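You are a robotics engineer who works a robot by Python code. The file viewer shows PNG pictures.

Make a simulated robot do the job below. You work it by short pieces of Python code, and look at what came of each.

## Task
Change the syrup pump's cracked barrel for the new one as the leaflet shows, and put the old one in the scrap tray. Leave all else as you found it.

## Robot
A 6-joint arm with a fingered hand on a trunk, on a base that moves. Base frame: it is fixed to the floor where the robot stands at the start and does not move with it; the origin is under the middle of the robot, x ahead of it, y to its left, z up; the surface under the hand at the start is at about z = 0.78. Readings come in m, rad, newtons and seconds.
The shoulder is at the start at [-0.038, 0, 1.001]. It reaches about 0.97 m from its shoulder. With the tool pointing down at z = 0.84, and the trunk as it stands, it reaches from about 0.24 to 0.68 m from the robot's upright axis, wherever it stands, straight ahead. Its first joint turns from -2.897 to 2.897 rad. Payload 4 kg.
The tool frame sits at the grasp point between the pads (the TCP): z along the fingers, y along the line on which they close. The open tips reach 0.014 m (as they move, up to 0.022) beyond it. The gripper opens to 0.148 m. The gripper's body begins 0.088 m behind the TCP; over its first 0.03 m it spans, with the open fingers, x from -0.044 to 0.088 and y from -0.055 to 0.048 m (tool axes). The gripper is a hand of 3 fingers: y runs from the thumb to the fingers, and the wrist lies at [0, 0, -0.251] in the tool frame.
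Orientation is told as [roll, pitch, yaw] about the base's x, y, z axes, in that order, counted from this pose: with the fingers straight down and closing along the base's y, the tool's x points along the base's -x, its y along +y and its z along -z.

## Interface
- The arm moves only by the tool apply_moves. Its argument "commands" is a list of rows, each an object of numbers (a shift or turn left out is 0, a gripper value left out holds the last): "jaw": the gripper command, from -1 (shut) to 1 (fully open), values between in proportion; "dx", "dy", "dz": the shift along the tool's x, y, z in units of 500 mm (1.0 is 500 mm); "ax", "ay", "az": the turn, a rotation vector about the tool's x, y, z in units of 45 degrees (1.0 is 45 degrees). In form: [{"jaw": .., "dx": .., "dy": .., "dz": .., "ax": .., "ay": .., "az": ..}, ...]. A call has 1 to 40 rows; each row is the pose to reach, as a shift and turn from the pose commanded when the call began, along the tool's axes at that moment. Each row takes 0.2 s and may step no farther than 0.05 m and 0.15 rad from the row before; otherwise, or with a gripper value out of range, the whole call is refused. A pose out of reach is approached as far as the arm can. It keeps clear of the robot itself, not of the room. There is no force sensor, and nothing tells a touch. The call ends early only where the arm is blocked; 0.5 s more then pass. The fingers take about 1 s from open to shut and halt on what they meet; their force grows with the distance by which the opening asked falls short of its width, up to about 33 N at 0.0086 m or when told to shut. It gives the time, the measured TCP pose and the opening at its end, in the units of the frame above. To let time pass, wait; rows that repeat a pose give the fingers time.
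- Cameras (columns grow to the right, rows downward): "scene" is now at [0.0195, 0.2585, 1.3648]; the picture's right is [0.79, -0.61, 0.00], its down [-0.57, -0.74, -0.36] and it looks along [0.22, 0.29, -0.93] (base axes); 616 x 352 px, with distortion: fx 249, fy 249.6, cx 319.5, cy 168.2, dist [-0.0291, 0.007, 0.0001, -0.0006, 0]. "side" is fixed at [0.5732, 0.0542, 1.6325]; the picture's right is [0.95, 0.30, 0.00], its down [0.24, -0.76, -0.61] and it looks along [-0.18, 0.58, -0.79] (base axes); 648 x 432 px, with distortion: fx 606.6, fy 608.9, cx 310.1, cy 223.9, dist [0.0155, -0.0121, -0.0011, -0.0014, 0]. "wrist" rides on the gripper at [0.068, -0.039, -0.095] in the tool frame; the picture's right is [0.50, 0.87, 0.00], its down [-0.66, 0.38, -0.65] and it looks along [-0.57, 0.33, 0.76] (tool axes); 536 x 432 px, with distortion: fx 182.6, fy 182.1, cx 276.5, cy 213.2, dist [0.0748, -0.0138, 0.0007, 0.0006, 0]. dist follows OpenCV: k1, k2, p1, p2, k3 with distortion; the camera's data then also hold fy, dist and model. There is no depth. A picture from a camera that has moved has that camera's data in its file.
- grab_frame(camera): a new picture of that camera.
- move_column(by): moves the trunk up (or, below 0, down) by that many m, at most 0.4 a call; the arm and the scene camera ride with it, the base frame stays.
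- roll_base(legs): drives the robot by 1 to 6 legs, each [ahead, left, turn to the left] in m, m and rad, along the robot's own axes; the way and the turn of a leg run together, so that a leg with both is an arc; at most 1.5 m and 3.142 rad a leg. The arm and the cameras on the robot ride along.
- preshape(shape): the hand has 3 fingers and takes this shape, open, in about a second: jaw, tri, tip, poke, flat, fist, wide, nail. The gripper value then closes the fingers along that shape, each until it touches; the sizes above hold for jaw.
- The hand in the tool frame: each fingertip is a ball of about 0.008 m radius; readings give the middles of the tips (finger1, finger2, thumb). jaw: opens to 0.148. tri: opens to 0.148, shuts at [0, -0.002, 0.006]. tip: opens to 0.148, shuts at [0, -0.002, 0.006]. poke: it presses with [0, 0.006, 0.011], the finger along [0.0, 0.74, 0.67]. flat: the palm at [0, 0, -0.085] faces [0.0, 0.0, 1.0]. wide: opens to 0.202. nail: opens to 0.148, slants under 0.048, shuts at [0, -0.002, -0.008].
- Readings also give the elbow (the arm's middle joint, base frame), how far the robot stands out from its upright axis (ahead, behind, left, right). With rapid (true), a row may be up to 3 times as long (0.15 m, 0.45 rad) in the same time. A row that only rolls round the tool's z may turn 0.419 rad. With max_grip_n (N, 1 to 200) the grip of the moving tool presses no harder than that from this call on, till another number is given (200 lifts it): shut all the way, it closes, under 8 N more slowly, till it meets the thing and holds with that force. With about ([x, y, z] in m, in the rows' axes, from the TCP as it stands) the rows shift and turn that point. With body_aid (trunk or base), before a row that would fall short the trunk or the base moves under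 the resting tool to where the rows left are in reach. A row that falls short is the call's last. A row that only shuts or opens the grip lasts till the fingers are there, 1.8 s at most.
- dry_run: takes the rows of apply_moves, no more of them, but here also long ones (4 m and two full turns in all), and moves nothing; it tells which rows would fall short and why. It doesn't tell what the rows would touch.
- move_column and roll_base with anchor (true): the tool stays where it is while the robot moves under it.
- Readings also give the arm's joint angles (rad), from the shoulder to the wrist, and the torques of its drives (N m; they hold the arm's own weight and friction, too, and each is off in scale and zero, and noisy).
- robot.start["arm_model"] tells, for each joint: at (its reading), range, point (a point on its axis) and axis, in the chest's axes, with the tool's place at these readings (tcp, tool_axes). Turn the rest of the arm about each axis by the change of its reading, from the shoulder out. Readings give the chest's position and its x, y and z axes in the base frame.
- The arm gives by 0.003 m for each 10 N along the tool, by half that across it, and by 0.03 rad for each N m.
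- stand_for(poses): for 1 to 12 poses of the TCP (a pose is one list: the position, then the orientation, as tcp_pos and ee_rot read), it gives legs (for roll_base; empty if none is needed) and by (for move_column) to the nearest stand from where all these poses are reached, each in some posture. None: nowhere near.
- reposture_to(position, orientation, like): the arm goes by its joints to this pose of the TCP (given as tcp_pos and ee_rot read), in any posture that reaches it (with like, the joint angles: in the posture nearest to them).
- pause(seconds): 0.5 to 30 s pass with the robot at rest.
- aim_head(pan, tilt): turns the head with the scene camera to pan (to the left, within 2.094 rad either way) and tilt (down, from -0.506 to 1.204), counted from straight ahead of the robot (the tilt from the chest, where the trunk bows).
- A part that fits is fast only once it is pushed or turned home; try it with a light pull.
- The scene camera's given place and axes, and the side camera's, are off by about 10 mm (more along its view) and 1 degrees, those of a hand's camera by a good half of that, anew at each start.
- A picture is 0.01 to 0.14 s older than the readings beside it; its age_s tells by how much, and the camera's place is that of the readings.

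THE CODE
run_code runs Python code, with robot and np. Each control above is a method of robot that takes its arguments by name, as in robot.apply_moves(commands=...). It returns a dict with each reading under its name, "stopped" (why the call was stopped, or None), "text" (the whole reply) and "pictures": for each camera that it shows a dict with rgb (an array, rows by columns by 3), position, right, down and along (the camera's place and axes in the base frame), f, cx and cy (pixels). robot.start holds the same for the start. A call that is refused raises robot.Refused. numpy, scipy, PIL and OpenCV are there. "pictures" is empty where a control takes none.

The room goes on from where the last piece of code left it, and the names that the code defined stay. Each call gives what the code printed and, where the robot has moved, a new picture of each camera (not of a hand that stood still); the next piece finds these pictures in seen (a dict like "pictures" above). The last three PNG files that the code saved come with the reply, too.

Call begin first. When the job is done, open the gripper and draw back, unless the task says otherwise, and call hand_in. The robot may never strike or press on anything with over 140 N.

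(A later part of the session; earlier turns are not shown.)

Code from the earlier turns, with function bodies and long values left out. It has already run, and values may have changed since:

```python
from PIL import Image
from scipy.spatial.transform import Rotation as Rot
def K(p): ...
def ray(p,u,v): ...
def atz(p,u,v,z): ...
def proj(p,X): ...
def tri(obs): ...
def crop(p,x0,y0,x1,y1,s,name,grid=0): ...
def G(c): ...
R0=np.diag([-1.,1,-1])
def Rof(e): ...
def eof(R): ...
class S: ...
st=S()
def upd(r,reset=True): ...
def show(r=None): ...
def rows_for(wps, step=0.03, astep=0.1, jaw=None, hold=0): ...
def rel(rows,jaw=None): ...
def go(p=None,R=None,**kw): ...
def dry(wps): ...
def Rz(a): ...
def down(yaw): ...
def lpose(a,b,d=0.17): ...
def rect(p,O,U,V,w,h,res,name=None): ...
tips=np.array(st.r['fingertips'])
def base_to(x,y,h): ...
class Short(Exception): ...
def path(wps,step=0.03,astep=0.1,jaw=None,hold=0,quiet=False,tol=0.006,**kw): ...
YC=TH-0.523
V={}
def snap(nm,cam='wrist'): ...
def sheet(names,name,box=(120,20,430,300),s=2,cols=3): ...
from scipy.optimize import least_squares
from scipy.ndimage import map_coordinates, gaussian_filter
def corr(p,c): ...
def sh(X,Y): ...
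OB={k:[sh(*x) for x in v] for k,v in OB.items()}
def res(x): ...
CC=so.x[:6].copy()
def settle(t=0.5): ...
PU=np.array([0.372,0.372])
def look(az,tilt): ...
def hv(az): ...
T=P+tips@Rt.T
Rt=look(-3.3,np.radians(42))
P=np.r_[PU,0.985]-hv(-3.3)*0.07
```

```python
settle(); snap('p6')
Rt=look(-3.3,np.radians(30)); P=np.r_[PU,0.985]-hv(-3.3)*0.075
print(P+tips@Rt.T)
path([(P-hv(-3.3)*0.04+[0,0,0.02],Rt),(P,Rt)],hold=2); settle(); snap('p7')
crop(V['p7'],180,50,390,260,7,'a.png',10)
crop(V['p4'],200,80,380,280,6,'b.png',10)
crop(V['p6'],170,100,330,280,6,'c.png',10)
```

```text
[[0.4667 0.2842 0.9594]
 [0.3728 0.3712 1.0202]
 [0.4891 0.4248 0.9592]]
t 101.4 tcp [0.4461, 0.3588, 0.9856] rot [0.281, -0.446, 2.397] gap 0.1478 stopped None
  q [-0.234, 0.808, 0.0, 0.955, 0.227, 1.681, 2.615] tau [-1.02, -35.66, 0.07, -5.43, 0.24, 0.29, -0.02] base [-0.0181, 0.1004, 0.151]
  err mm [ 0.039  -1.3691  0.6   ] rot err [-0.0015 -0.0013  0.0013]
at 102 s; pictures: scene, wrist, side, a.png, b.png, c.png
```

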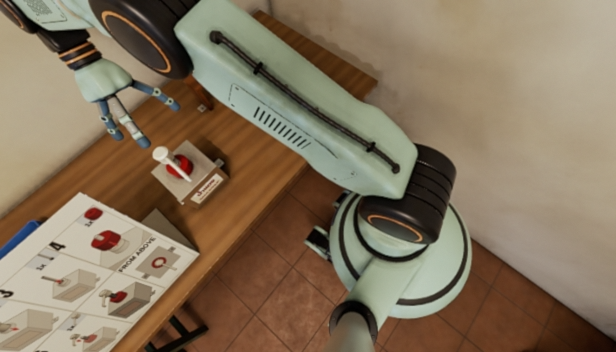

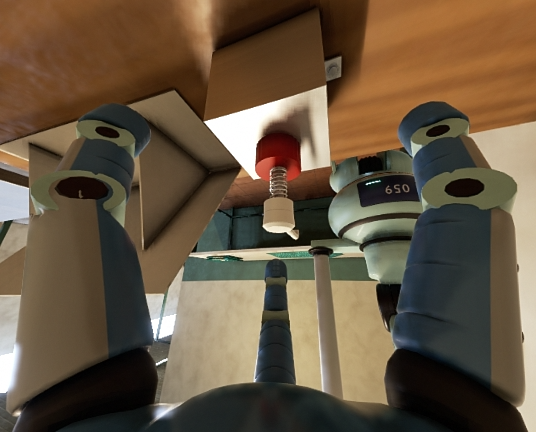

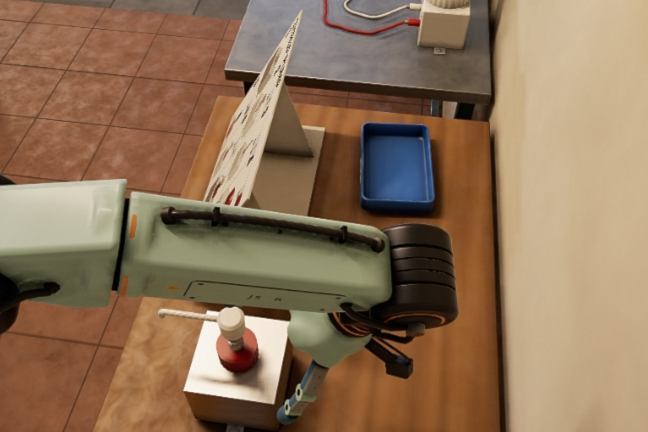

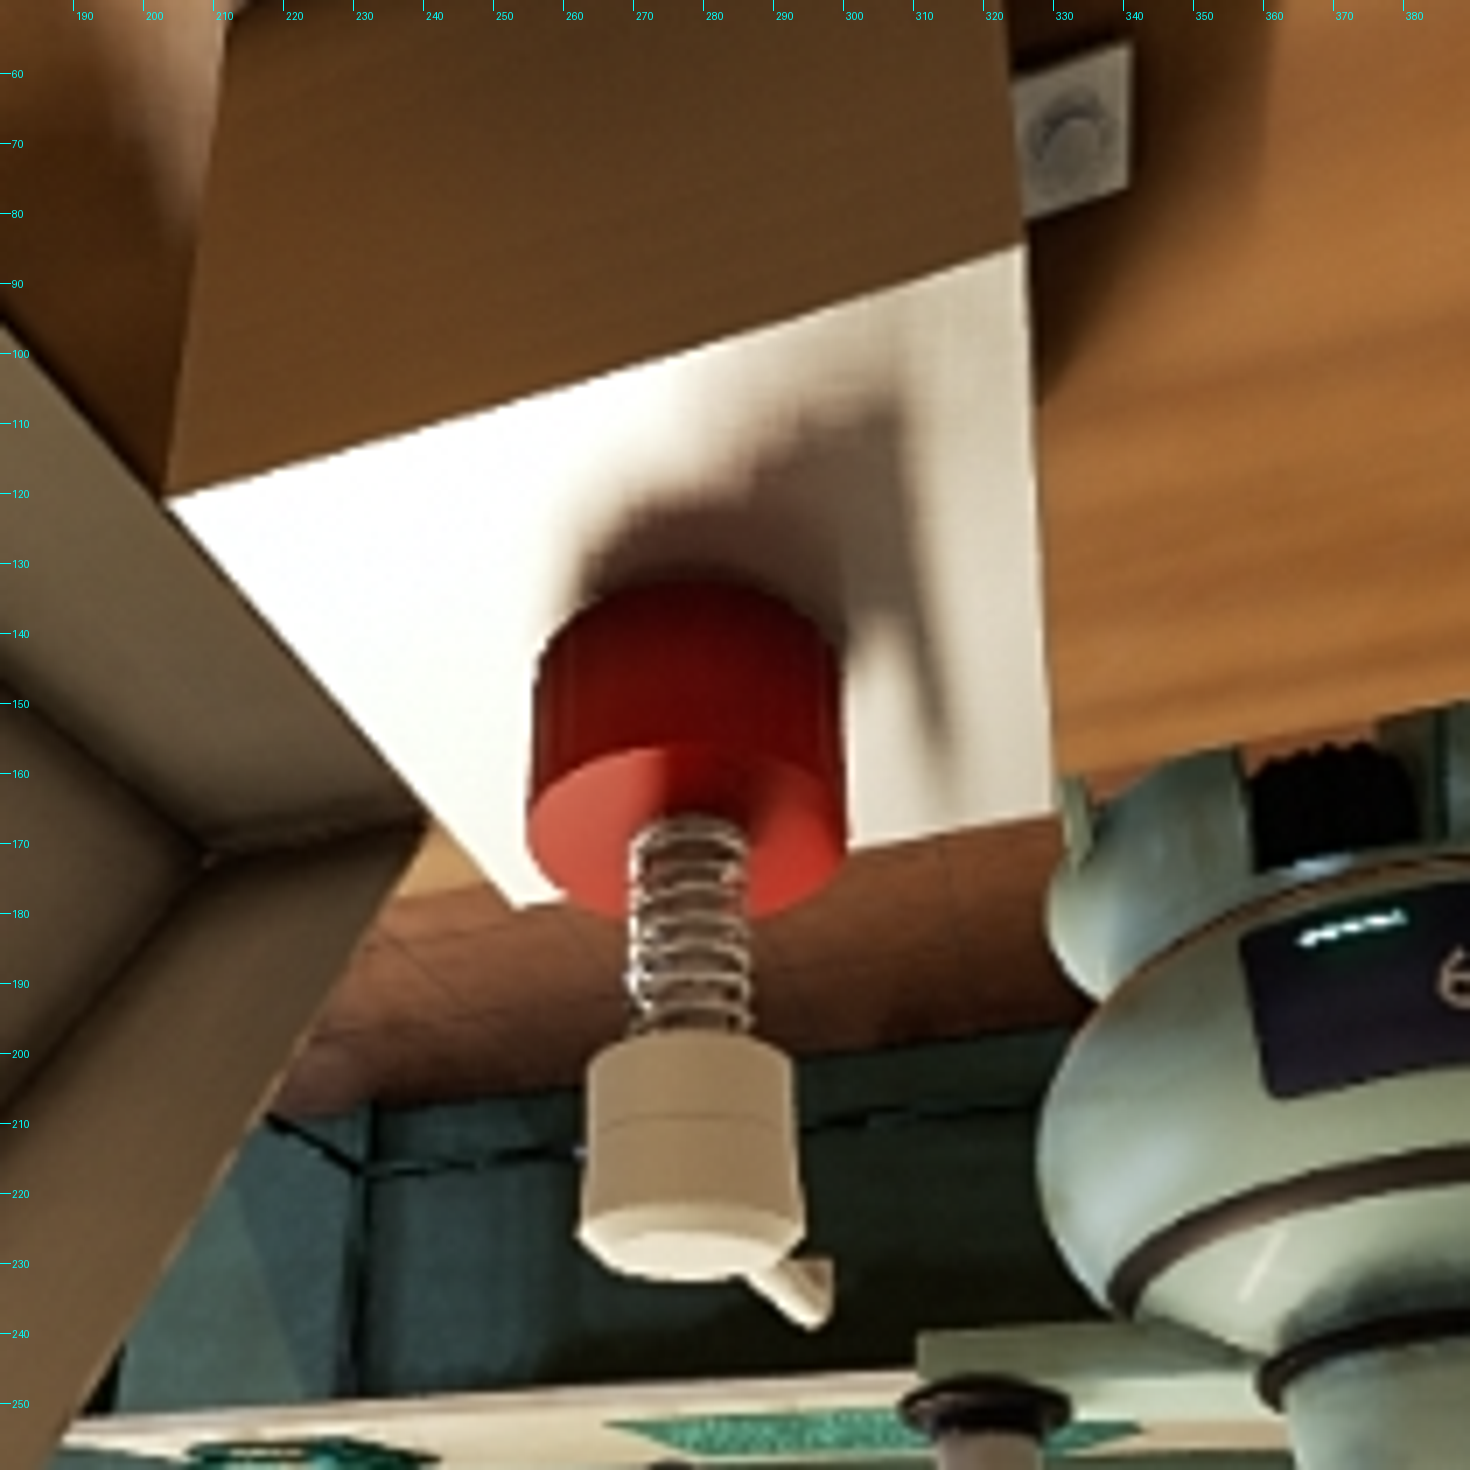

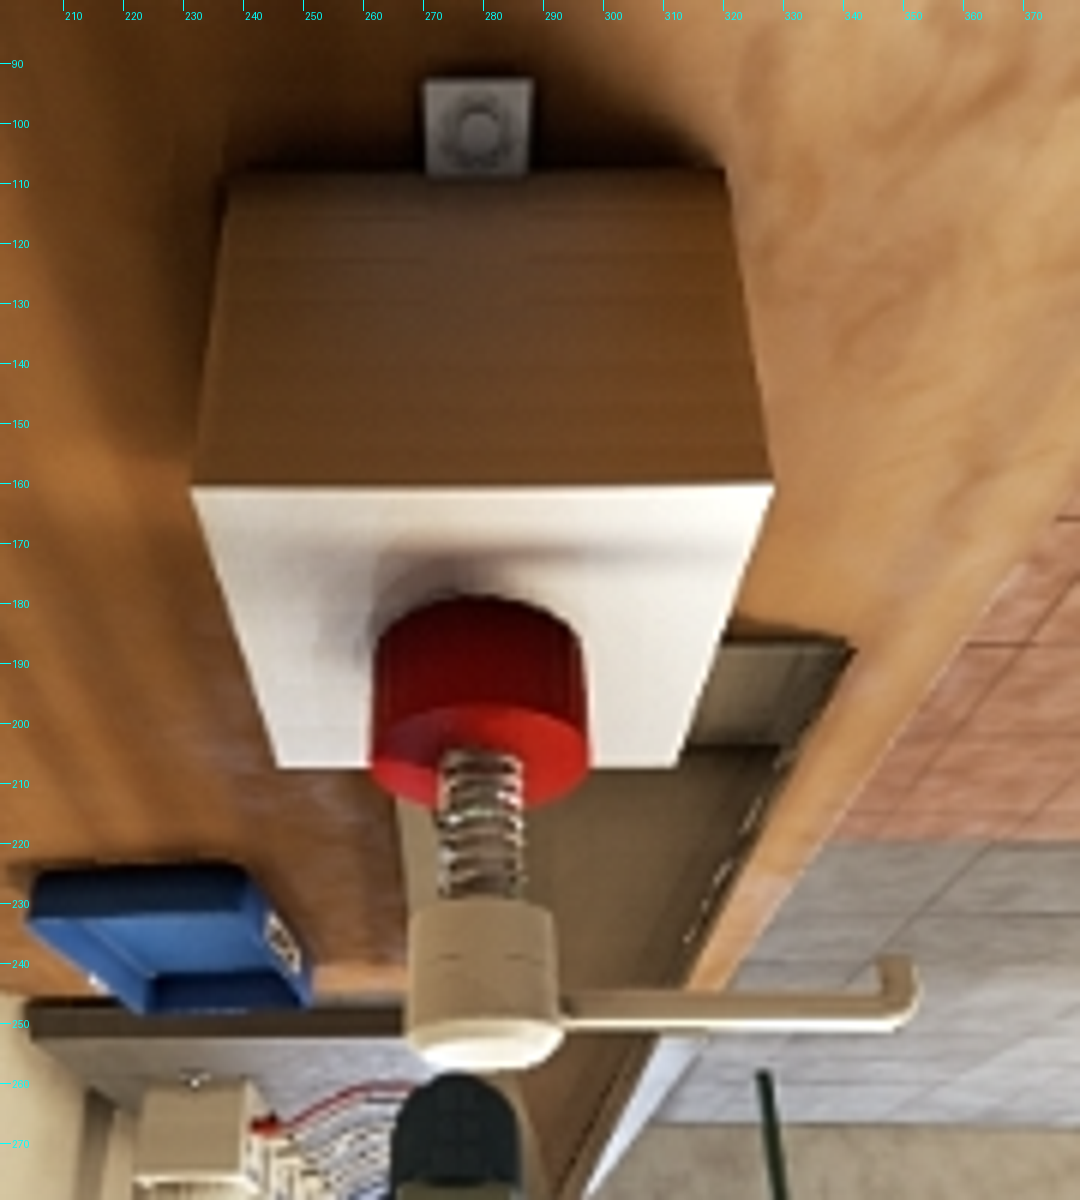

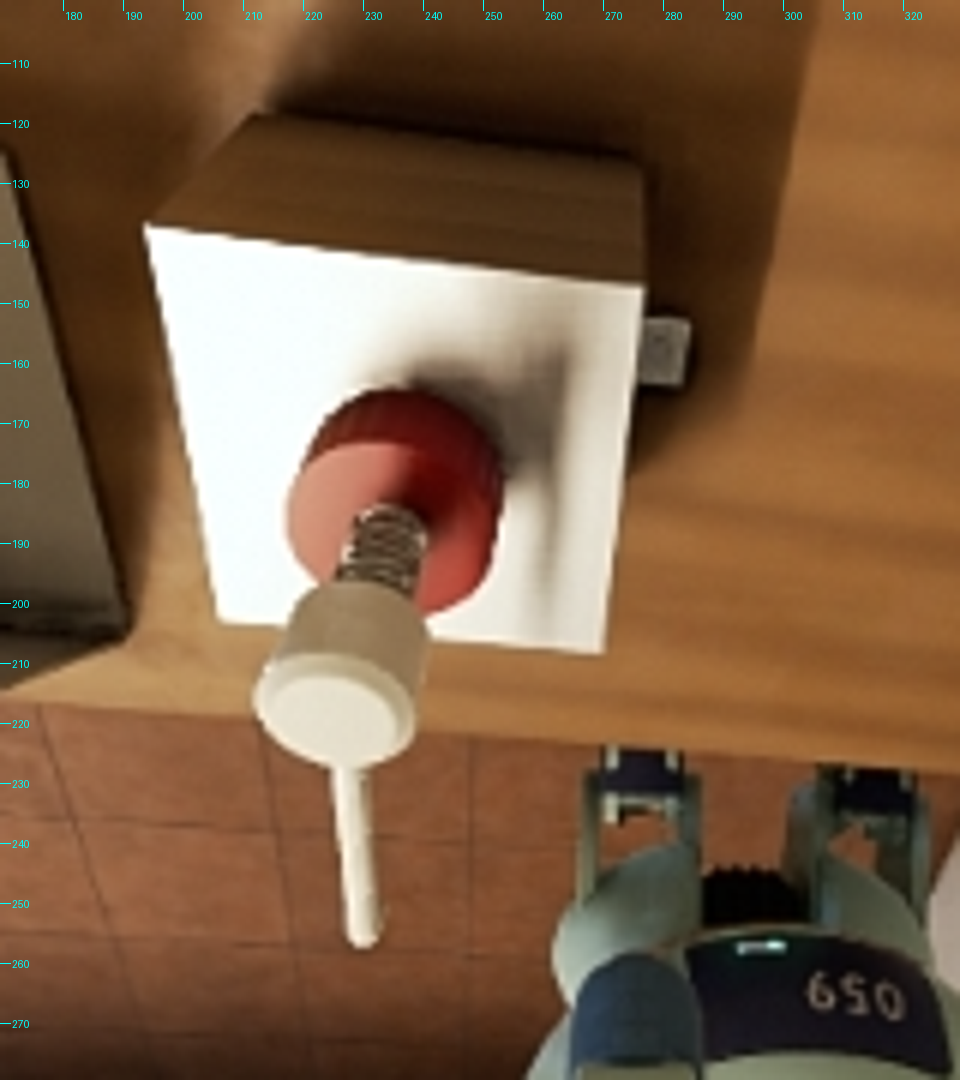

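```python
def c2(n,X,Y,x0,y0,s): return (n,x0+(X+.5)/s-.5,y0+(Y+.5)/s-.5)
def s2(X,Y):
    c=int(X//930); r=int(Y//900); return c2(f'p{r*2+c}',X-c*930,Y-r*900,120,20,3)
OB['FR']=[s2(275,129),s2(1592,122),s2(618,1333),s2(1582,1554),c2('p4',775,484,200,80,6),c2('p5',1015,293,190,50,7),c2('p6',604,654,170,100,6),c2('p7',1054,813,180,50,7)]
OB['FL']=[s2(634,128),s2(1533,453),s2(584,1521),s2(1537,1709),c2('p4',678,767,200,80,6),c2('p5',951,885,190,50,7),c2('p6',217,621,170,100,6),c2('p7',514,908,180,50,7)]
OB['BR']=[s2(335,458),s2(1230,124),s2(353,1334),s2(1274,1554),c2('p4',191,486,200,80,6),c2('p5',144,454,190,50,7),c2('p6',645,287,170,100,6),c2('p7',1026,243,180,50,7)]
OB['BL']=[s2(585,457),s2(1286,455),s2(382,1522),s2(1307,1709),c2('p4',277,768,200,80,6),c2('p5',408,946,190,50,7),c2('p6',144,225,170,100,6),c2('p7',165,500,180,50,7)]
OB['HT']=[s2(453,431),s2(1414,427),s2(489,1594),c2('p4',486,1046,200,80,6),c2('p5',633,1236,190,50,7),c2('p6',334,718,170,100,6),c2('p7',692,1254,180,50,7)]
OB['sc']+=[s2(246,548),s2(44,993)]
OB['B']+=[s2(76,662)]
def pcorr(p,d):
    q=dict(p); Rr=Rot.from_rotvec(d[3:]).as_matrix()
    q['position']=p['tp']+d[:3]+Rr@(np.array(p['position'])-p['tp'])
    for k in('right','down','along'): q[k]=Rr@np.array(p[k])
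    return q
def BA(OB,sp=0.0006,sr=0.002,spx=0.35):
    keys=list(OB); vs=sorted({o[0] for k in keys for o in OB[k]})
    X0=[tri([(corr(V[n],CC),u,v) for n,u,v in OB[k]])[0] for k in keys]
    byv={n:[(i,u,v) for i,k in enumerate(keys) for m,u,v in OB[k] if m==n] for n in vs}
    def res(x):
        c=x[:6]; X=x[6:6+3*len(keys)].reshape(-1,3); D=x[6+3*len(keys):].reshape(-1,6); o=[]
        for n,d in zip(vs,D):
            q=corr(pcorr(V[n],d),c); b=np.array(byv[n])
            o.append((np.atleast_2d(proj(q,X[b[:,0].astype(int)]))-b[:,1:]).ravel()/spx)
        return np.r_[np.concatenate(o),c[:3]/0.005,c[3:]/0.009,(D/np.r_[[sp]*3,[sr]*3]).ravel()]
    so=least_squares(res,np.r_[CC,np.ravel(X0),np.zeros(6*len(vs))],x_scale=1e-3,loss='soft_l1',f_scale=2)
    npx=2*sum(len(b) for b in byv.values())
    sdv=np.sqrt(np.diag(np.linalg.inv(so.jac.T@so.jac)))
    print('px rms',np.sqrt(np.mean(so.fun[:npx]**2))*spx,'c',so.x[:6],'sd',sdv[:6])
    X=dict(zip(keys,so.x[6:6+3*len(keys)].reshape(-1,3))); D=dict(zip(vs,so.x[6+3*len(keys):].reshape(-1,6)))
    for i,k in enumerate(keys): print(k,X[k],sdv[6+3*i:9+3*i])
    return so.x[:6],X,D
CC,XP,DV=BA(OB)
for n in DV: print(n,DV[n]*1000)
ctr=np.mean([XP[k] for k in('FR','FL','BR','BL')],0); print('ctr',ctr,np.linalg.norm(XP['FR']-XP['FL']),np.linalg.norm(XP['FR']-XP['BR']),np.arctan2(*(XP['BR']-XP['FR']+XP['BL']-XP['FL'])[[1,0]]))
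```

```text
px rms 0.4448694657326762 c [ 0.0011  0.0042  0.0073  0.0049 -0.0011  0.0035] sd [0.0004 0.001  0.001  0.0017 0.002  0.0017]
B [0.5905 0.1687 0.8959] [0.0003 0.0003 0.0015]
p1 [0.6014 0.1001 0.8948] [0.0003 0.0004 0.0015]
p2 [0.6112 0.0355 0.8942] [0.0005 0.0006 0.0016]
fl [0.5525 0.2125 0.888 ] [0.0003 0.0003 0.0015]
bl [0.6148 0.2219 0.8867] [0.0003 0.0003 0.0015]
sc [0.5817 0.2303 0.781 ] [0.0005 0.0004 0.0018]
H [ 0.6202 -0.0288  0.8861] [0.0006 0.0009 0.0016]
FR [0.3193 0.3014 0.878 ] [0.0004 0.0004 0.0013]
FL [0.3016 0.4195 0.8781] [0.0005 0.0006 0.0013]
BR [0.4376 0.3187 0.8783] [0.0003 0.0003 0.0012]
BL [0.4202 0.4371 0.8782] [0.0004 0.0006 0.0013]
HT [0.3692 0.3688 0.9791] [0.0004 0.0004 0.0013]
c0 [-0.6679 -0.1987 -0.3763  0.1803  0.3938 -0.3477]
c1 [-0.4374 -1.2728  0.4331 -0.9968 -0.1303 -2.1154]
c2 [-0.6794 -0.0134  0.5044  0.7573  0.555  -1.2797]
c3 [ 0.2469  1.0983  0.172  -0.8515 -1.503   0.6179]
c4 [-1.1776  0.0002  0.0395 -0.7879  0.8058  1.0873]
c5 [0.0018 0.4318 0.3701 1.2151 0.1864 4.3006]
c6 [ 0.2809 -0.2867 -0.0507 -0.5928 -0.5589  0.2376]
c7 [ 1.5279 -1.1742 -0.1494 -0.236  -0.1567 -1.1691]
p0 [ 0.7738 -0.4455  0.9381 -0.6569  0.5354  1.0455]
p1 [-0.0896  0.4439  0.3686 -1.1446 -0.895  -0.6314]
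p2 [-0.5841 -0.3198 -0.7815 -0.4855  2.7927 -0.6688]
p3 [-0.6733  0.1968 -0.1538 -1.2841  0.2237  0.6877]
p4 [-0.038   0.2899  0.0566 -0.0194 -0.393   0.3396]
p5 [ 0.209  -0.4619 -0.1832  0.5902 -1.3266  0.1453]
p6 [ 0.1606  0.9705 -0.2398  1.847   0.0551 -0.2996]
p7 [-0.2394 -0.1878 -0.0582  0.3162  0.444   0.5463]
r1 [ 0.6694  1.0605 -0.4022 -0.5477 -0.5933  0.882 ]
r2 [ 1.1761 -0.1148 -0.3805  2.8239 -0.8265 -5.0358]
ctr [0.3697 0.3692 0.8782] 0.11941388364734765 0.11961773029460353 0.14601313150009765
at 102 s; pictures: none, as the robot has not moved
```

```python
from PIL import ImageDraw
AX=np.array([0.3696,0.3690])
def cam(n):
    p=V[n]
    if n in DV: p=pcorr(p,DV[n])
    return corr(p,CC)
def circ(c,r,n=60,axis=None):
    t=np.linspace(0,2*np.pi,n,endpoint=False); U=np.array([1,0,0.]);W=np.array([0,1,0.])
    if axis is not None:
        a=np.array(axis,float);a/=np.linalg.norm(a);U=np.cross([0,1,0],a);U/=np.linalg.norm(U);W=np.cross(a,U)
    return np.array(c)+r*(np.outer(np.cos(t),U)+np.outer(np.sin(t),W))
def ov(p,circs,box=None,s=7,name=None,pts=(),grid=10,gain=1.0):
    if box is None:
        uv=np.vstack([proj(p,circ(*c)) for c in circs]); lo=uv.min(0)-12; hi=uv.max(0)+12
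        box=(int(lo[0]),int(lo[1]),int(hi[0]),int(hi[1]))
    x0,y0,x1,y1=box
    rgb=p['rgb'] if gain==1 else (255*(p['rgb']/255.)**(1/gain)).astype('u1')
    im=Image.fromarray(rgb).crop(box).resize(((x1-x0)*s,(y1-y0)*s),Image.BICUBIC); d=ImageDraw.Draw(im)
    cols=[(0,255,0),(0,255,255),(255,0,255),(255,255,0),(60,120,255)]
    for i,c in enumerate(circs):
        for u,v in proj(p,circ(*c)):
            X=(u-x0+.5)*s;Y=(v-y0+.5)*s; d.ellipse([X-1.5,Y-1.5,X+1,Y+1],fill=cols[i%5])
    for P in pts:
        u,v=proj(p,P);X=(u-x0+.5)*s;Y=(v-y0+.5)*s; d.line([X-6,Y,X+6,Y],fill=(0,255,0));d.line([X,Y-6,X,Y+6],fill=(0,255,0))
    if grid:
        for x in range((x0//grid+1)*grid,x1,grid):
            d.line([((x-x0+.5)*s,0),((x-x0+.5)*s,10)],fill=(0,255,255)); d.text(((x-x0+.5)*s+2,10),str(x),fill=(0,255,255))
        for y in range((y0//grid+1)*grid,y1,grid):
            d.line([(0,(y-y0+.5)*s),(10,(y-y0+.5)*s)],fill=(0,255,255)); d.text((12,(y-y0+.5)*s-5),str(y),fill=(0,255,255))
    if name: im.save(name)
    return im
def hcat(ims,name):
    W=sum(i.width for i in ims);H=max(i.height for i in ims);o=Image.new('RGB',(W,H));x=0
    for i in ims:o.paste(i,(x,0));x+=i.width
    o.save(name)
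def A(z,xy=None): return np.r_[AX if xy is None else xy[:2],z]
pump=[(A(0.881),0.026),(A(0.909),0.026),(A(0.909),0.009),(A(0.949),0.015),(A(0.976),0.015),(A(0.979),0.012)]
hcat([ov(cam(n),pump,s=8) for n in('p5','p7','p1')],'a.png')
rk=[(XP['B'],0.021),(XP['B'],0.0125),(A(0.887,XP['B']),0.021),(XP['p1'],0.0045),(A(0.887,XP['p1']),0.0045)]
hcat([ov(cam('c0'),rk,s=8,gain=1.4),ov(cam('r1'),[(A(0.887,XP['H']),0.017),(XP['p2'],0.0045),(A(0.887,XP['p2']),0.0045)],s=8,gain=1.5)],'b.png')
```

```text
at 102 s; pictures: a.png
```

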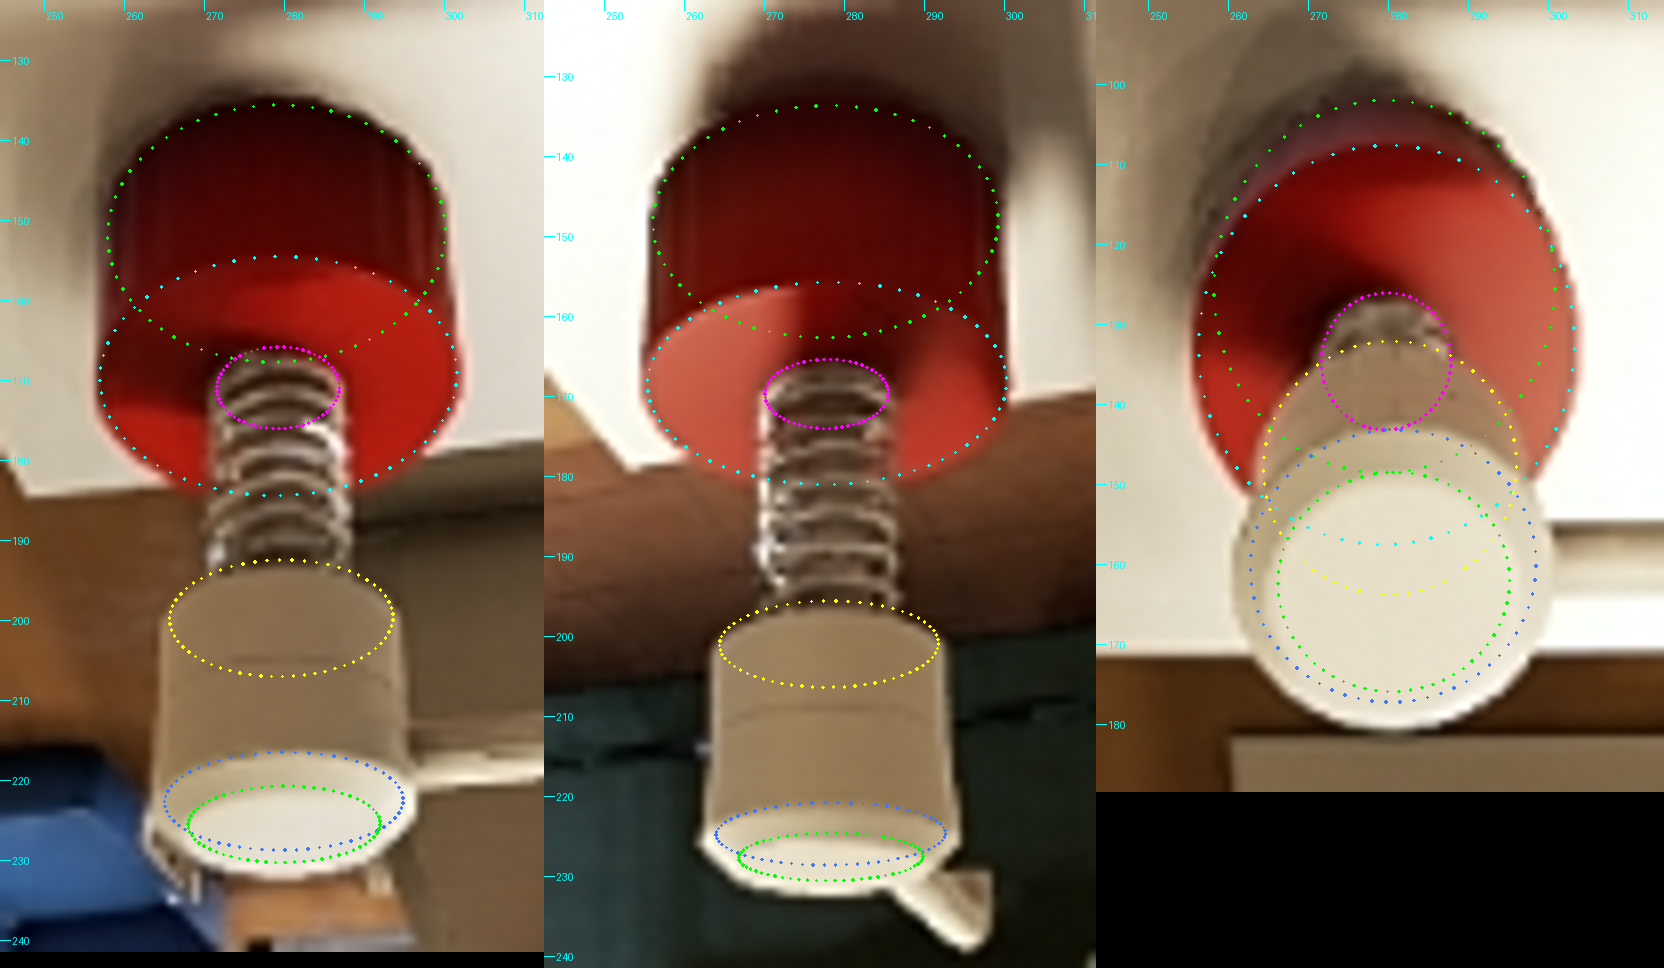

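View /workdir/runs/start0/b.png

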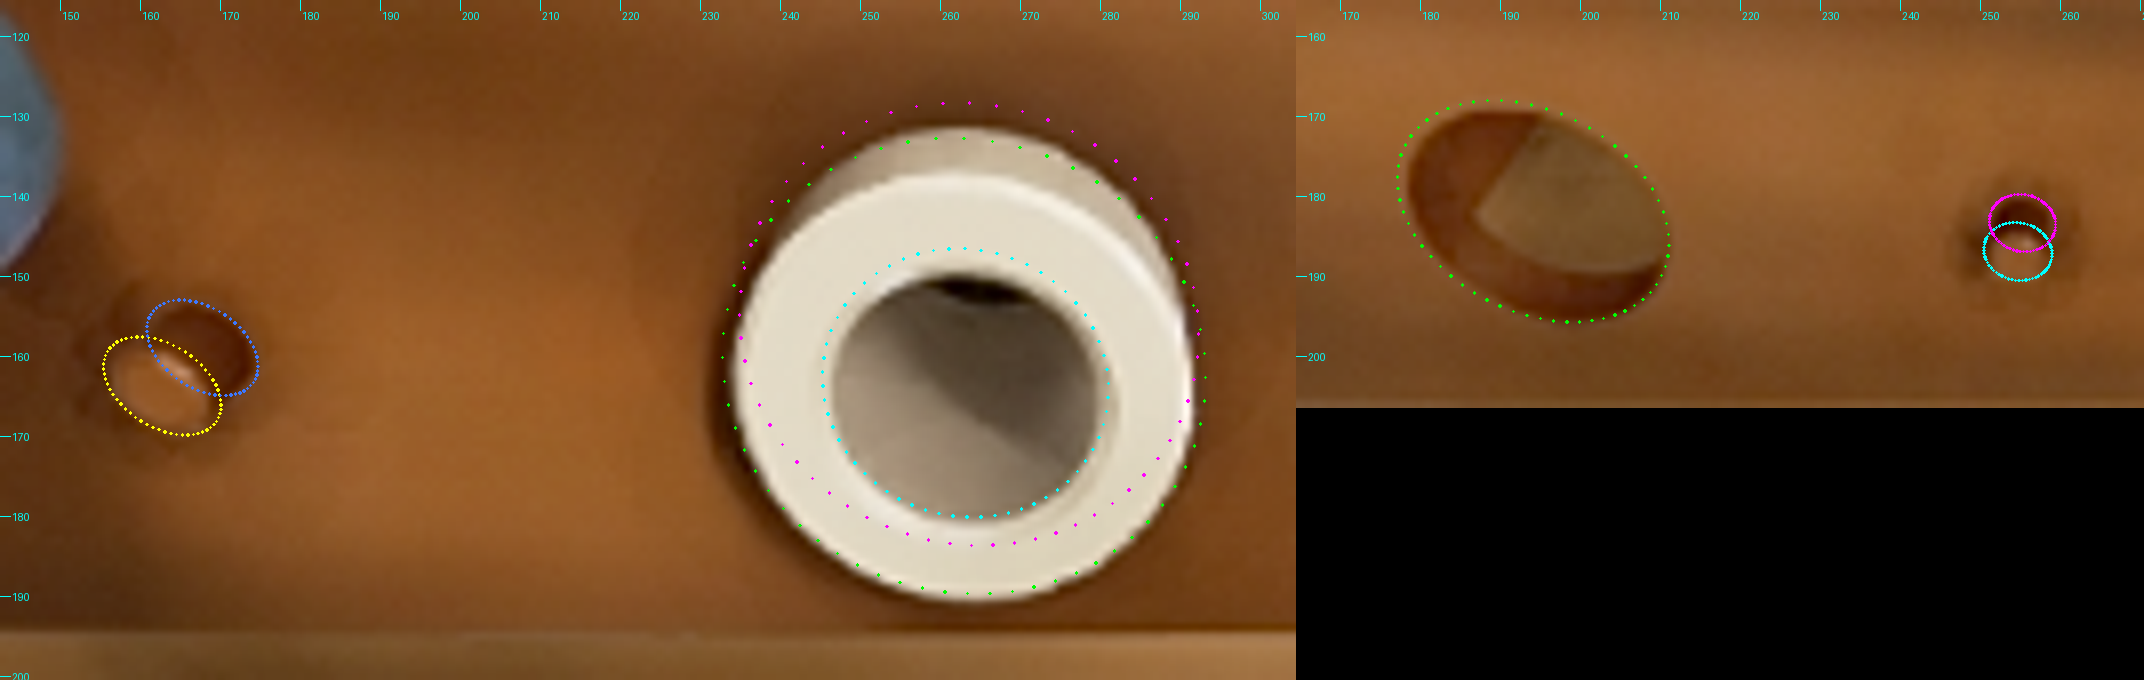

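```python
go(st.cp+[0.03,-0.02,0.06],quiet=True)
path([([0.47,0.25,1.06],down(-3.2)),([0.45,0.2,1.05],down(-1.7)),([0.42,0.15,1.02],down(YC))],astep=0.14,quiet=True)
def jaw(v,n=1,**kw):
    r=robot.apply_moves(commands=[{'jaw':float(v)}]*n,**kw); upd(r,False); return r
robot.aim_head(pan=-0.35,tilt=0.75)
FT={}
for shp in('jaw','tri','tip','nail'):
    upd(robot.preshape(shape=shp),False)
    for v in(0.5,0,-0.2,-0.4,-0.55,-0.7,-0.85,-1):
        r=jaw(v,2); FT[shp,v]=np.array(r['fingertips']); print(shp,v,r['finger_gap'],r['fingertips'])
        if v in(-0.55,-1): snap(f'{shp}{v}')
sheet([f'{a}{v}' for v in(-0.55,-1) for a in('jaw','tri','tip','nail')],'a.png',box=(60,100,500,432),s=1,cols=4)
```

```text
jaw 0.5 0.1075 [[0.0549, 0.0315, 0.0053], [-0.0548, 0.0319, 0.0059], [0.0008, -0.0642, 0.0054]]
jaw 0 0.0741 [[0.0394, 0.0221, 0.0054], [-0.0391, 0.0218, 0.0057], [-0.0002, -0.0451, 0.0064]]
jaw -0.2 0.0582 [[0.0319, 0.0189, 0.0066], [-0.0316, 0.0191, 0.0063], [0.0005, -0.0371, 0.0056]]
jaw -0.4 0.0435 [[0.026, 0.0148, 0.0067], [-0.0266, 0.0151, 0.0059], [0.0001, -0.0298, 0.006]]
jaw -0.55 0.0339 [[0.0194, 0.0113, 0.005], [-0.0195, 0.0123, 0.0056], [-0.0002, -0.0242, 0.0057]]
jaw -0.7 0.021 [[0.0149, 0.0085, 0.006], [-0.0149, 0.0095, 0.0056], [0.0006, -0.0182, 0.0064]]
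jaw -0.85 0.011 [[0.0112, 0.006, 0.0066], [-0.0111, 0.0058, 0.006], [0.0002, -0.0124, 0.006]]
jaw -1 0.0001 [[0.005, 0.0029, 0.0063], [-0.0048, 0.0037, 0.0062], [0.0003, -0.0044, 0.0051]]
tri 0.5 0.1091 [[0.0529, 0.0311, 0.0067], [-0.0532, 0.0313, 0.0069], [-0.0003, -0.0635, 0.0062]]
tri 0 0.0734 [[0.039, 0.0215, 0.0052], [-0.0394, 0.0232, 0.0058], [0.0, -0.045, 0.0057]]
tri -0.2 0.0584 [[0.0321, 0.0198, 0.0059], [-0.0328, 0.0181, 0.005], [0.0, -0.0379, 0.0055]]
tri -0.4 0.0437 [[0.0257, 0.0148, 0.0059], [-0.0243, 0.0157, 0.0059], [-0.0004, -0.0303, 0.0057]]
tri -0.55 0.0309 [[0.0201, 0.0119, 0.0061], [-0.0215, 0.0125, 0.0058], [0.0001, -0.0243, 0.0061]]
tri -0.7 0.0218 [[0.016, 0.0085, 0.0065], [-0.0161, 0.0085, 0.0062], [-0.0003, -0.0185, 0.0063]]
tri -0.85 0.0108 [[0.0071, 0.004, 0.0037], [-0.0083, 0.0041, 0.0045], [0.0006, -0.0104, 0.0041]]
tri -1 0.0 [[0.0049, 0.0037, 0.0057], [-0.0046, 0.0032, 0.0051], [0.0005, -0.0053, 0.0054]]
tip 0.5 0.109 [[0.0543, 0.0308, 0.0061], [-0.0554, 0.0313, 0.0059], [-0.0005, -0.0639, 0.0062]]
tip 0 0.0736 [[0.0391, 0.0232, 0.0062], [-0.0396, 0.0236, 0.006], [0.0006, -0.0452, 0.0062]]
tip -0.2 0.0581 [[0.0318, 0.0187, 0.006], [-0.0319, 0.0194, 0.006], [-0.0002, -0.0383, 0.0068]]
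tip -0.4 0.0439 [[0.0256, 0.0141, 0.0062], [-0.0263, 0.014, 0.0055], [0.0, -0.0299, 0.0057]]
tip -0.55 0.0331 [[0.0202, 0.0116, 0.006], [-0.0205, 0.0115, 0.0064], [0.0001, -0.0242, 0.0058]]
tip -0.7 0.0223 [[0.016, 0.0089, 0.0061], [-0.0162, 0.0087, 0.0063], [0.0002, -0.0193, 0.0058]]
tip -0.85 0.0121 [[0.0102, 0.0058, 0.0052], [-0.0102, 0.0056, 0.0048], [0.0, -0.0132, 0.005]]
tip -1 0.0 [[0.005, 0.0028, 0.0065], [-0.005, 0.0031, 0.0062], [-0.0001, -0.0053, 0.0062]]
nail 0.5 0.1088 [[0.0551, 0.0327, 0.0068], [-0.0553, 0.0331, 0.0054], [0.0, -0.0639, 0.0062]]
nail 0 0.0732 [[0.0392, 0.0215, 0.0064], [-0.0386, 0.0217, 0.005], [0.0004, -0.045, 0.006]]
nail -0.2 0.0575 [[0.0314, 0.0184, -0.0021], [-0.0326, 0.017, -0.001], [-0.0004, -0.0377, -0.0017]]
nail -0.4 0.0417 [[0.0243, 0.014, -0.0078], [-0.0249, 0.0136, -0.0083], [0.0004, -0.0298, -0.0082]]
nail -0.55 0.0318 [[0.0203, 0.0123, -0.0081], [-0.0204, 0.0122, -0.0076], [0.0001, -0.0238, -0.0081]]
nail -0.7 0.0209 [[0.0166, 0.0092, -0.0082], [-0.016, 0.0102, -0.0077], [0.0006, -0.0189, -0.0086]]
nail -0.85 0.0111 [[0.011, 0.0074, -0.0079], [-0.0115, 0.0068, -0.0076], [0.0001, -0.0148, -0.0079]]
nail -1 0.0002 [[0.0051, 0.0032, -0.0082], [-0.006, 0.0042, -0.0083], [0.0003, -0.0053, -0.0089]]
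at 154 s; pictures: scene, wrist, side, a.png
```

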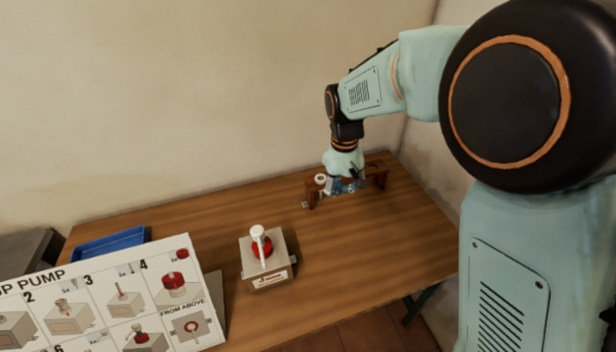

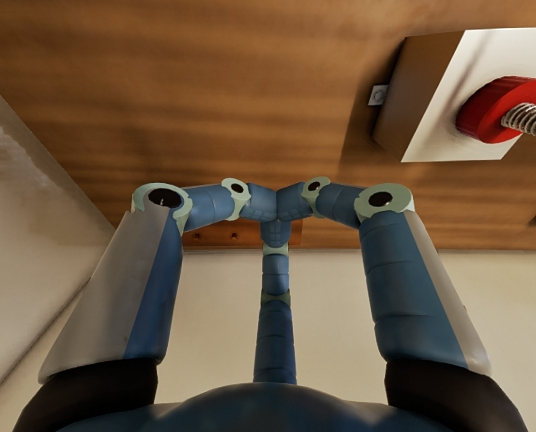

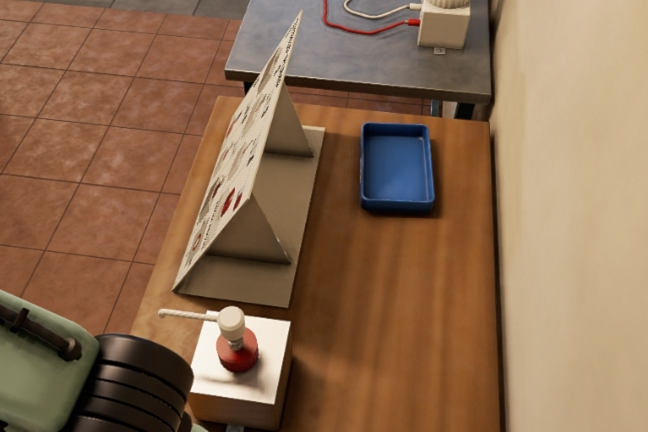

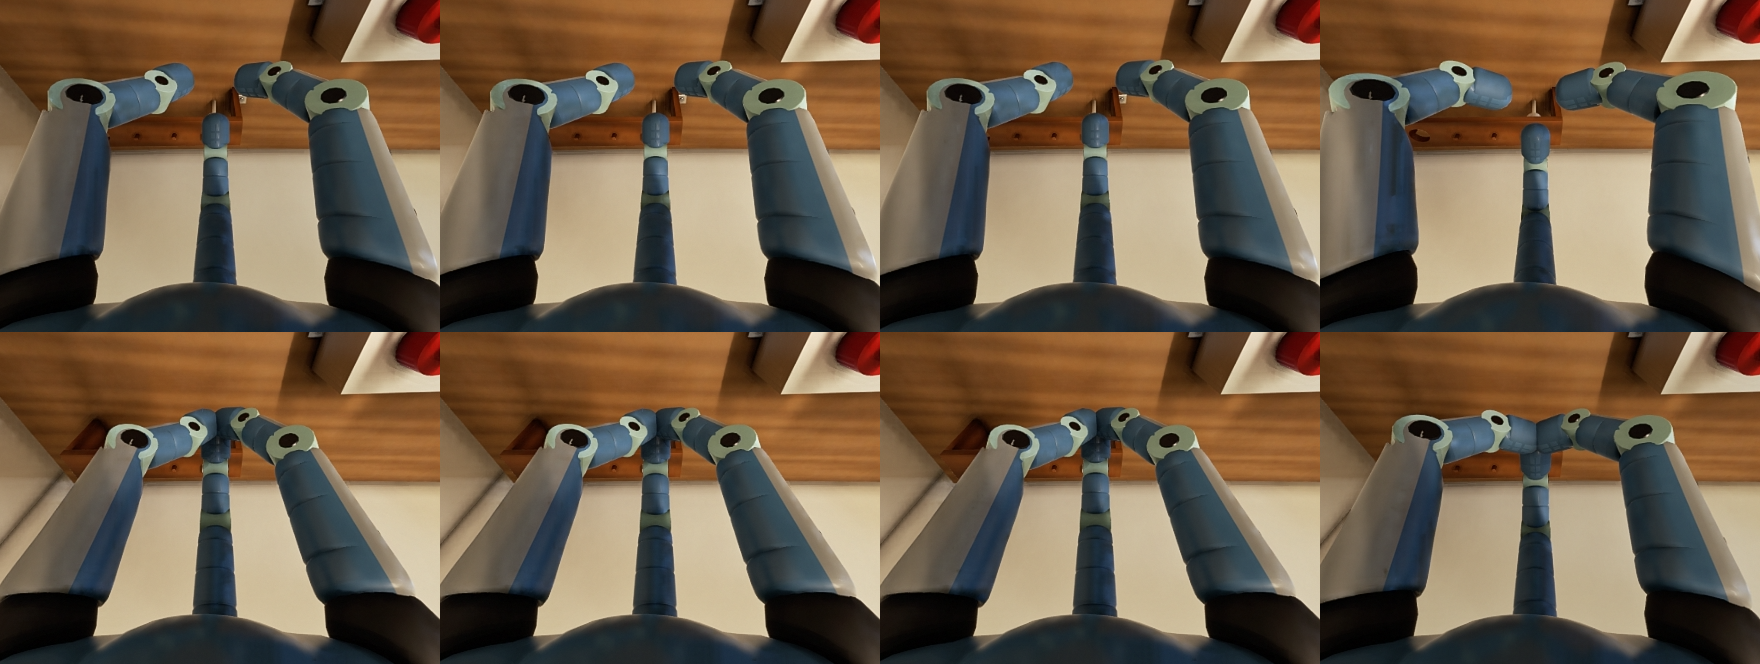

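```python
upd(robot.preshape(shape='tri'),False); jaw(-0.1)
def jv(gap): return gap/0.074-1
TH=0.147; YC=TH-0.523
# edge based pose refinement
def gray(p): return gaussian_filter(p['rgb'].astype(float),(0.6,0.6,0))
def edge_meas(p,q,P,T,rng=4,thr=6,sign=None):
    g=p.setdefault('_g',gray(p)); uv=proj(q,P); t=proj(q,P+T*1e-4)-uv; t/=np.linalg.norm(t,axis=1)[:,None]; n=np.c_[-t[:,1],t[:,0]]
    s=np.arange(-rng,rng+.01,0.1); XY=uv[:,None]+s[None,:,None]*n[:,None]
    I=np.stack([map_coordinates(g[...,k],[XY[...,1],XY[...,0]],order=3,mode='nearest') for k in range(3)],-1)
    G=np.linalg.norm(np.gradient(I,0.1,axis=1),axis=-1)/1.732
    j=G.argmax(1); ok=(G.max(1)>thr)&(j>2)&(j<len(s)-3)&(uv[:,0]>3)&(uv[:,1]>3)&(uv[:,0]<g.shape[1]-3)&(uv[:,1]<g.shape[0]-3)
    return uv+s[j][:,None]*n,n,ok
def seg(a,b,n=30):
    t=np.linspace(0.04,0.96,n)[:,None]; return a+(b-a)*t,np.tile((b-a)/np.linalg.norm(b-a),(n,1))
def cpts(c,r,n=48):
    P=circ(c,r,n); d=(P-c)/r; return P,np.c_[-d[:,1],d[:,0],0*d[:,0]]
def cat(L): return np.vstack([l[0] for l in L]),np.vstack([l[1] for l in L])
ex=hv(TH); ey=hv(TH+np.pi/2)
bc=[A(0.8782)+0.0597*(a*ex+b*ey) for a,b in[(-1,-1),(-1,1),(1,1),(1,-1)]]
BOX=cat([seg(bc[i],bc[(i+1)%4]) for i in range(4)])
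def refine(n,model,sp=0.0007,sr=0.002,verbose=True):
    p=V[n]; P,T=model; d=np.zeros(6)
    for rng in(4,2.5,1.5):
        q=corr(pcorr(p,d),CC); m,nn,ok=edge_meas(p,q,P,T,rng)
        def f(d): return np.r_[((proj(corr(pcorr(p,d),CC),P[ok])-m[ok])*nn[ok]).sum(1)/0.6,d/np.r_[[sp]*3,[sr]*3]]
        so=least_squares(f,d,x_scale=1e-3,loss='soft_l1',f_scale=0.7); d=so.x
    DV[n]=d
    if verbose: print(n,'used',ok.sum(),'of',len(ok),'med px',np.median(abs(so.fun[:-6]))*0.6,'corr mm/mrad',d*1000,'-> tcp',p['tp']+d[:3],'tilt',Rot.from_matrix(Rot.from_rotvec(d[3:]).as_matrix()@p['tR']@R0.T).as_euler('xyz'))
    return p['tp']+d[:3]
for n in('p0','p1','p2','p5','p7'):
    old=DV[n].copy(); refine(n,BOX); print('   BA',old*1000); DV[n]=old
YH=YC+2.094
go([0.40,0.25,1.05],down(0.6),quiet=True)
go(A(1.05),down(YH),quiet=True)
go(A(1.005),hold=2); settle(); snap('h0'); refine('h0',BOX)
pump=[(A(0.880),0.0265),(A(0.909),0.0265),(A(0.909),0.0098),(A(0.951),0.0163),(A(0.977),0.0163)]
ov(cam('h0'),pump,box=(190,40,370,230),s=6,name='a.png',pts=bc);
```

```text
p0 used 97 of 120 med px 0.07131504538243418 corr mm/mrad [ 0.8253 -0.4492 -0.4721 -0.2895 -0.0728  0.076 ] -> tcp [0.3698 0.373  1.0286] tilt [ 0.0028 -0.0012 -0.3729]
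   BA [ 0.7738 -0.4455  0.9381 -0.6569  0.5354  1.0455]
p1 used 105 of 120 med px 0.09009417897253401 corr mm/mrad [-0.0074 -0.0315 -0.3783  0.2406  0.3312 -0.5743] -> tcp [0.3727 0.3726 1.0291] tilt [-0.0026 -0.0001  1.1924]
   BA [-0.0896  0.4439  0.3686 -1.1446 -0.895  -0.6314]
p2 used 117 of 120 med px 0.11564064576164998 corr mm/mrad [-0.8709 -0.5153 -1.0934  0.8584  0.8693 -0.3781] -> tcp [0.3897 0.2694 1.0178] tilt [-0.0019 -0.0005  1.1926]
   BA [-0.5841 -0.3198 -0.7815 -0.4855  2.7927 -0.6688]
p5 used 114 of 120 med px 0.09631521204156396 corr mm/mrad [ 0.2226 -0.6699  0.005   0.8776 -0.0899  0.0735] -> tcp [0.372  0.299  0.9939] tilt [ 0.2014 -0.3298  0.9889]
   BA [ 0.209  -0.4619 -0.1832  0.5902 -1.3266  0.1453]
p7 used 109 of 120 med px 0.09919860228387463 corr mm/mrad [ 0.1038 -0.4324  0.5475 -0.26    0.2206  0.6421] -> tcp [0.4463 0.3584 0.9862] tilt [ 0.2814 -0.446   2.3975]
   BA [-0.2394 -0.1878 -0.0582  0.3162  0.444   0.5463]
t 162.7 tcp [0.3694, 0.369, 1.0035] rot [0.002, 0.005, 1.715] gap 0.0663 stopped None
  q [-0.454, 0.3, 0.0, 1.733, -0.084, 0.974, -2.637] tau [-1.26, -24.96, -0.21, -5.25, -0.1, -0.07, 0.02] base [-0.0181, 0.1004, 0.151]
  err mm [-0.2  0.  -1.5] rot err [-0.0052  0.0013 -0.003 ]
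h0 used 94 of 120 med px 0.07182118243385842 corr mm/mrad [ 0.1874 -0.0297 -0.5803  0.0712 -0.2709 -0.1953] -> tcp [0.3695 0.369  1.003 ] tilt [0.0017 0.005  1.7148]
at 163 s; pictures: scene, wrist, side, a.png
```

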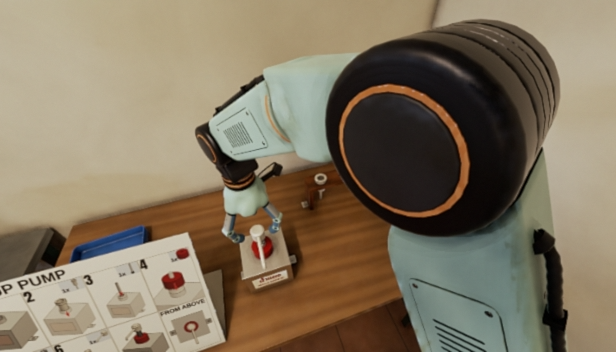

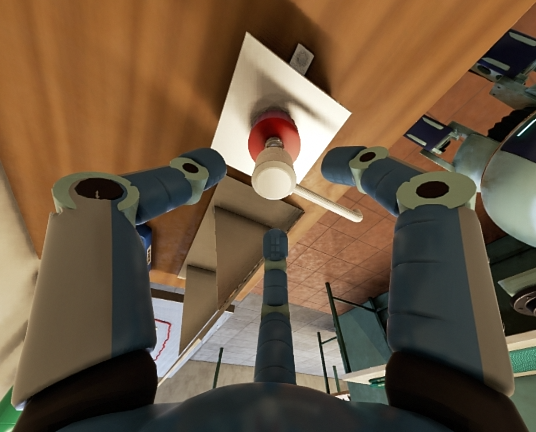

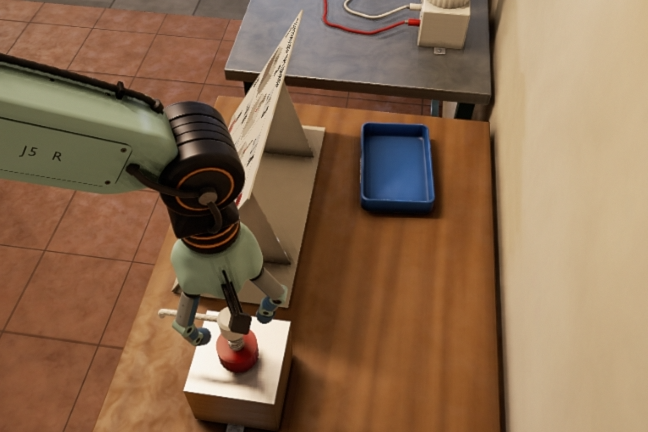

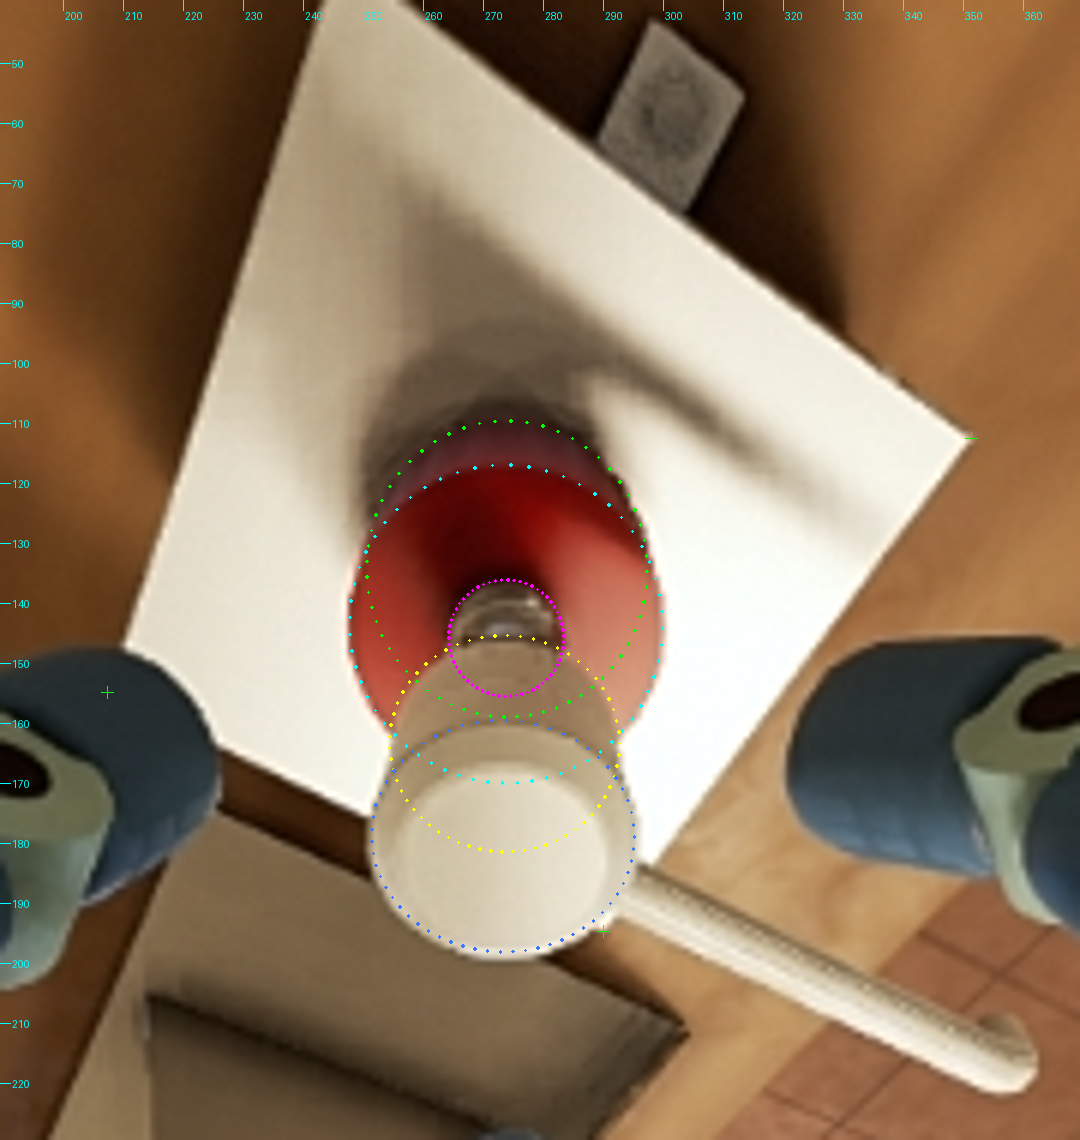

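```python
def rebase(n=None):
    # take the commanded pose to be the measured (or picture-refined) one; free air only
    if n is None: st.cp=st.p.copy(); st.cR=st.R.copy()
    else: st.cp=V[n]['tp']+DV[n][:3]; st.cR=Rot.from_rotvec(DV[n][3:]).as_matrix()@V[n]['tR']
def tipc(r=None):
    T=np.array((r or st.r)['fingertips']); a,b,c=T[:,:2]
    M=2*np.array([b-a,c-a]); cc=np.linalg.solve(M,[b@b-a@a,c@c-a@a])
    return cc,np.linalg.norm(a-cc)-0.008,T[:,2]
def info(tag=''):
    cc,rad,tz=tipc()
    print(tag,'tcp',st.p,'err mm',np.round((st.p-st.cp)*1000,1),'rerr',np.round(Rot.from_matrix(st.R@st.cR.T).as_rotvec()*1000),'gap',st.r['finger_gap'],'tipc',np.round(cc*1000,1),round(rad*1000,1),np.round(tz*1000,1),'tau',[st.r['joint torques'][i] for i in(0,1,3,4,5,6)])
rebase('h0')
go(A(0.969),down(YH),step=0.01,hold=2,quiet=True); settle(); info('down')
snap('h1'); refine('h1',BOX)
jaw(jv(0.042),2); info('pre')
jaw(-1,3,max_grip_n=25); info('grip'); snap('h2')
for dz in(0.002,0.004,0.006):
    go(A(0.969+dz),step=0.002,hold=1,quiet=True,tol=0.02); info(f'up {dz}')
snap('h3')
hcat([ov(cam(n),pump,box=(200,90,360,260),s=5) for n in('h2','h3')],'a.png')
```

```text
down tcp [0.3698 0.3696 0.9721] err mm [0.2 0.6 3.1] rerr [ 2.  2. -4.] gap 0.0663 tipc [-0.2 -0.7] 33.4 [5.7 6.5 5.9] tau [-0.9, -25.36, -5.06, -0.05, -0.03, 0.0]
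h1 used 86 of 120 med px 0.10317045110498511 corr mm/mrad [0.0781 0.2908 0.8785 0.779  0.1022 0.5046] -> tcp [0.3699 0.3699 0.973 ] tilt [ 0.002  -0.0028  1.7145]
pre tcp [0.3699 0.3697 0.9721] err mm [0.3 0.7 3.1] rerr [ 2.  0. -4.] gap 0.0424 tipc [-0.2 -0.2] 19.9 [5.5 4.7 5.8] tau [-1.03, -25.2, -5.12, -0.07, -0.04, 0.03]
grip tcp [0.3698 0.3697 0.9719] err mm [0.2 0.7 2.9] rerr [ 2.  2. -4.] gap 0.0281 tipc [-0.8  3.3] 13.2 [4.9 4.9 5.1] tau [-1.0, -25.39, -5.3, -0.06, -0.04, -0.01]
up 0.002 tcp [0.3701 0.3695 0.973 ] err mm [0.5 0.5 2. ] rerr [ 2.  2. -4.] gap 0.028 tipc [-0.8  3.3] 13.2 [4.9 4.9 5.1] tau [-0.84, -25.43, -5.73, -0.07, -0.07, -0.02]
up 0.004 tcp [0.3701 0.3682 0.9753] err mm [ 0.5 -0.8  2.3] rerr [ 4.  3. -4.] gap 0.0281 tipc [-0.8  3.3] 13.2 [4.9 4.9 5.1] tau [-1.24, -25.72, -5.02, -0.12, -0.11, 0.04]
up 0.006 tcp [0.3698 0.3679 0.9768] err mm [ 0.2 -1.1  1.8] rerr [ 4.  1. -4.] gap 0.0281 tipc [-0.8  3.3] 13.2 [4.9 4.9 5.1] tau [-0.86, -25.39, -5.54, -0.04, 0.01, -0.03]
at 169 s; pictures: scene, wrist, side, a.png
```

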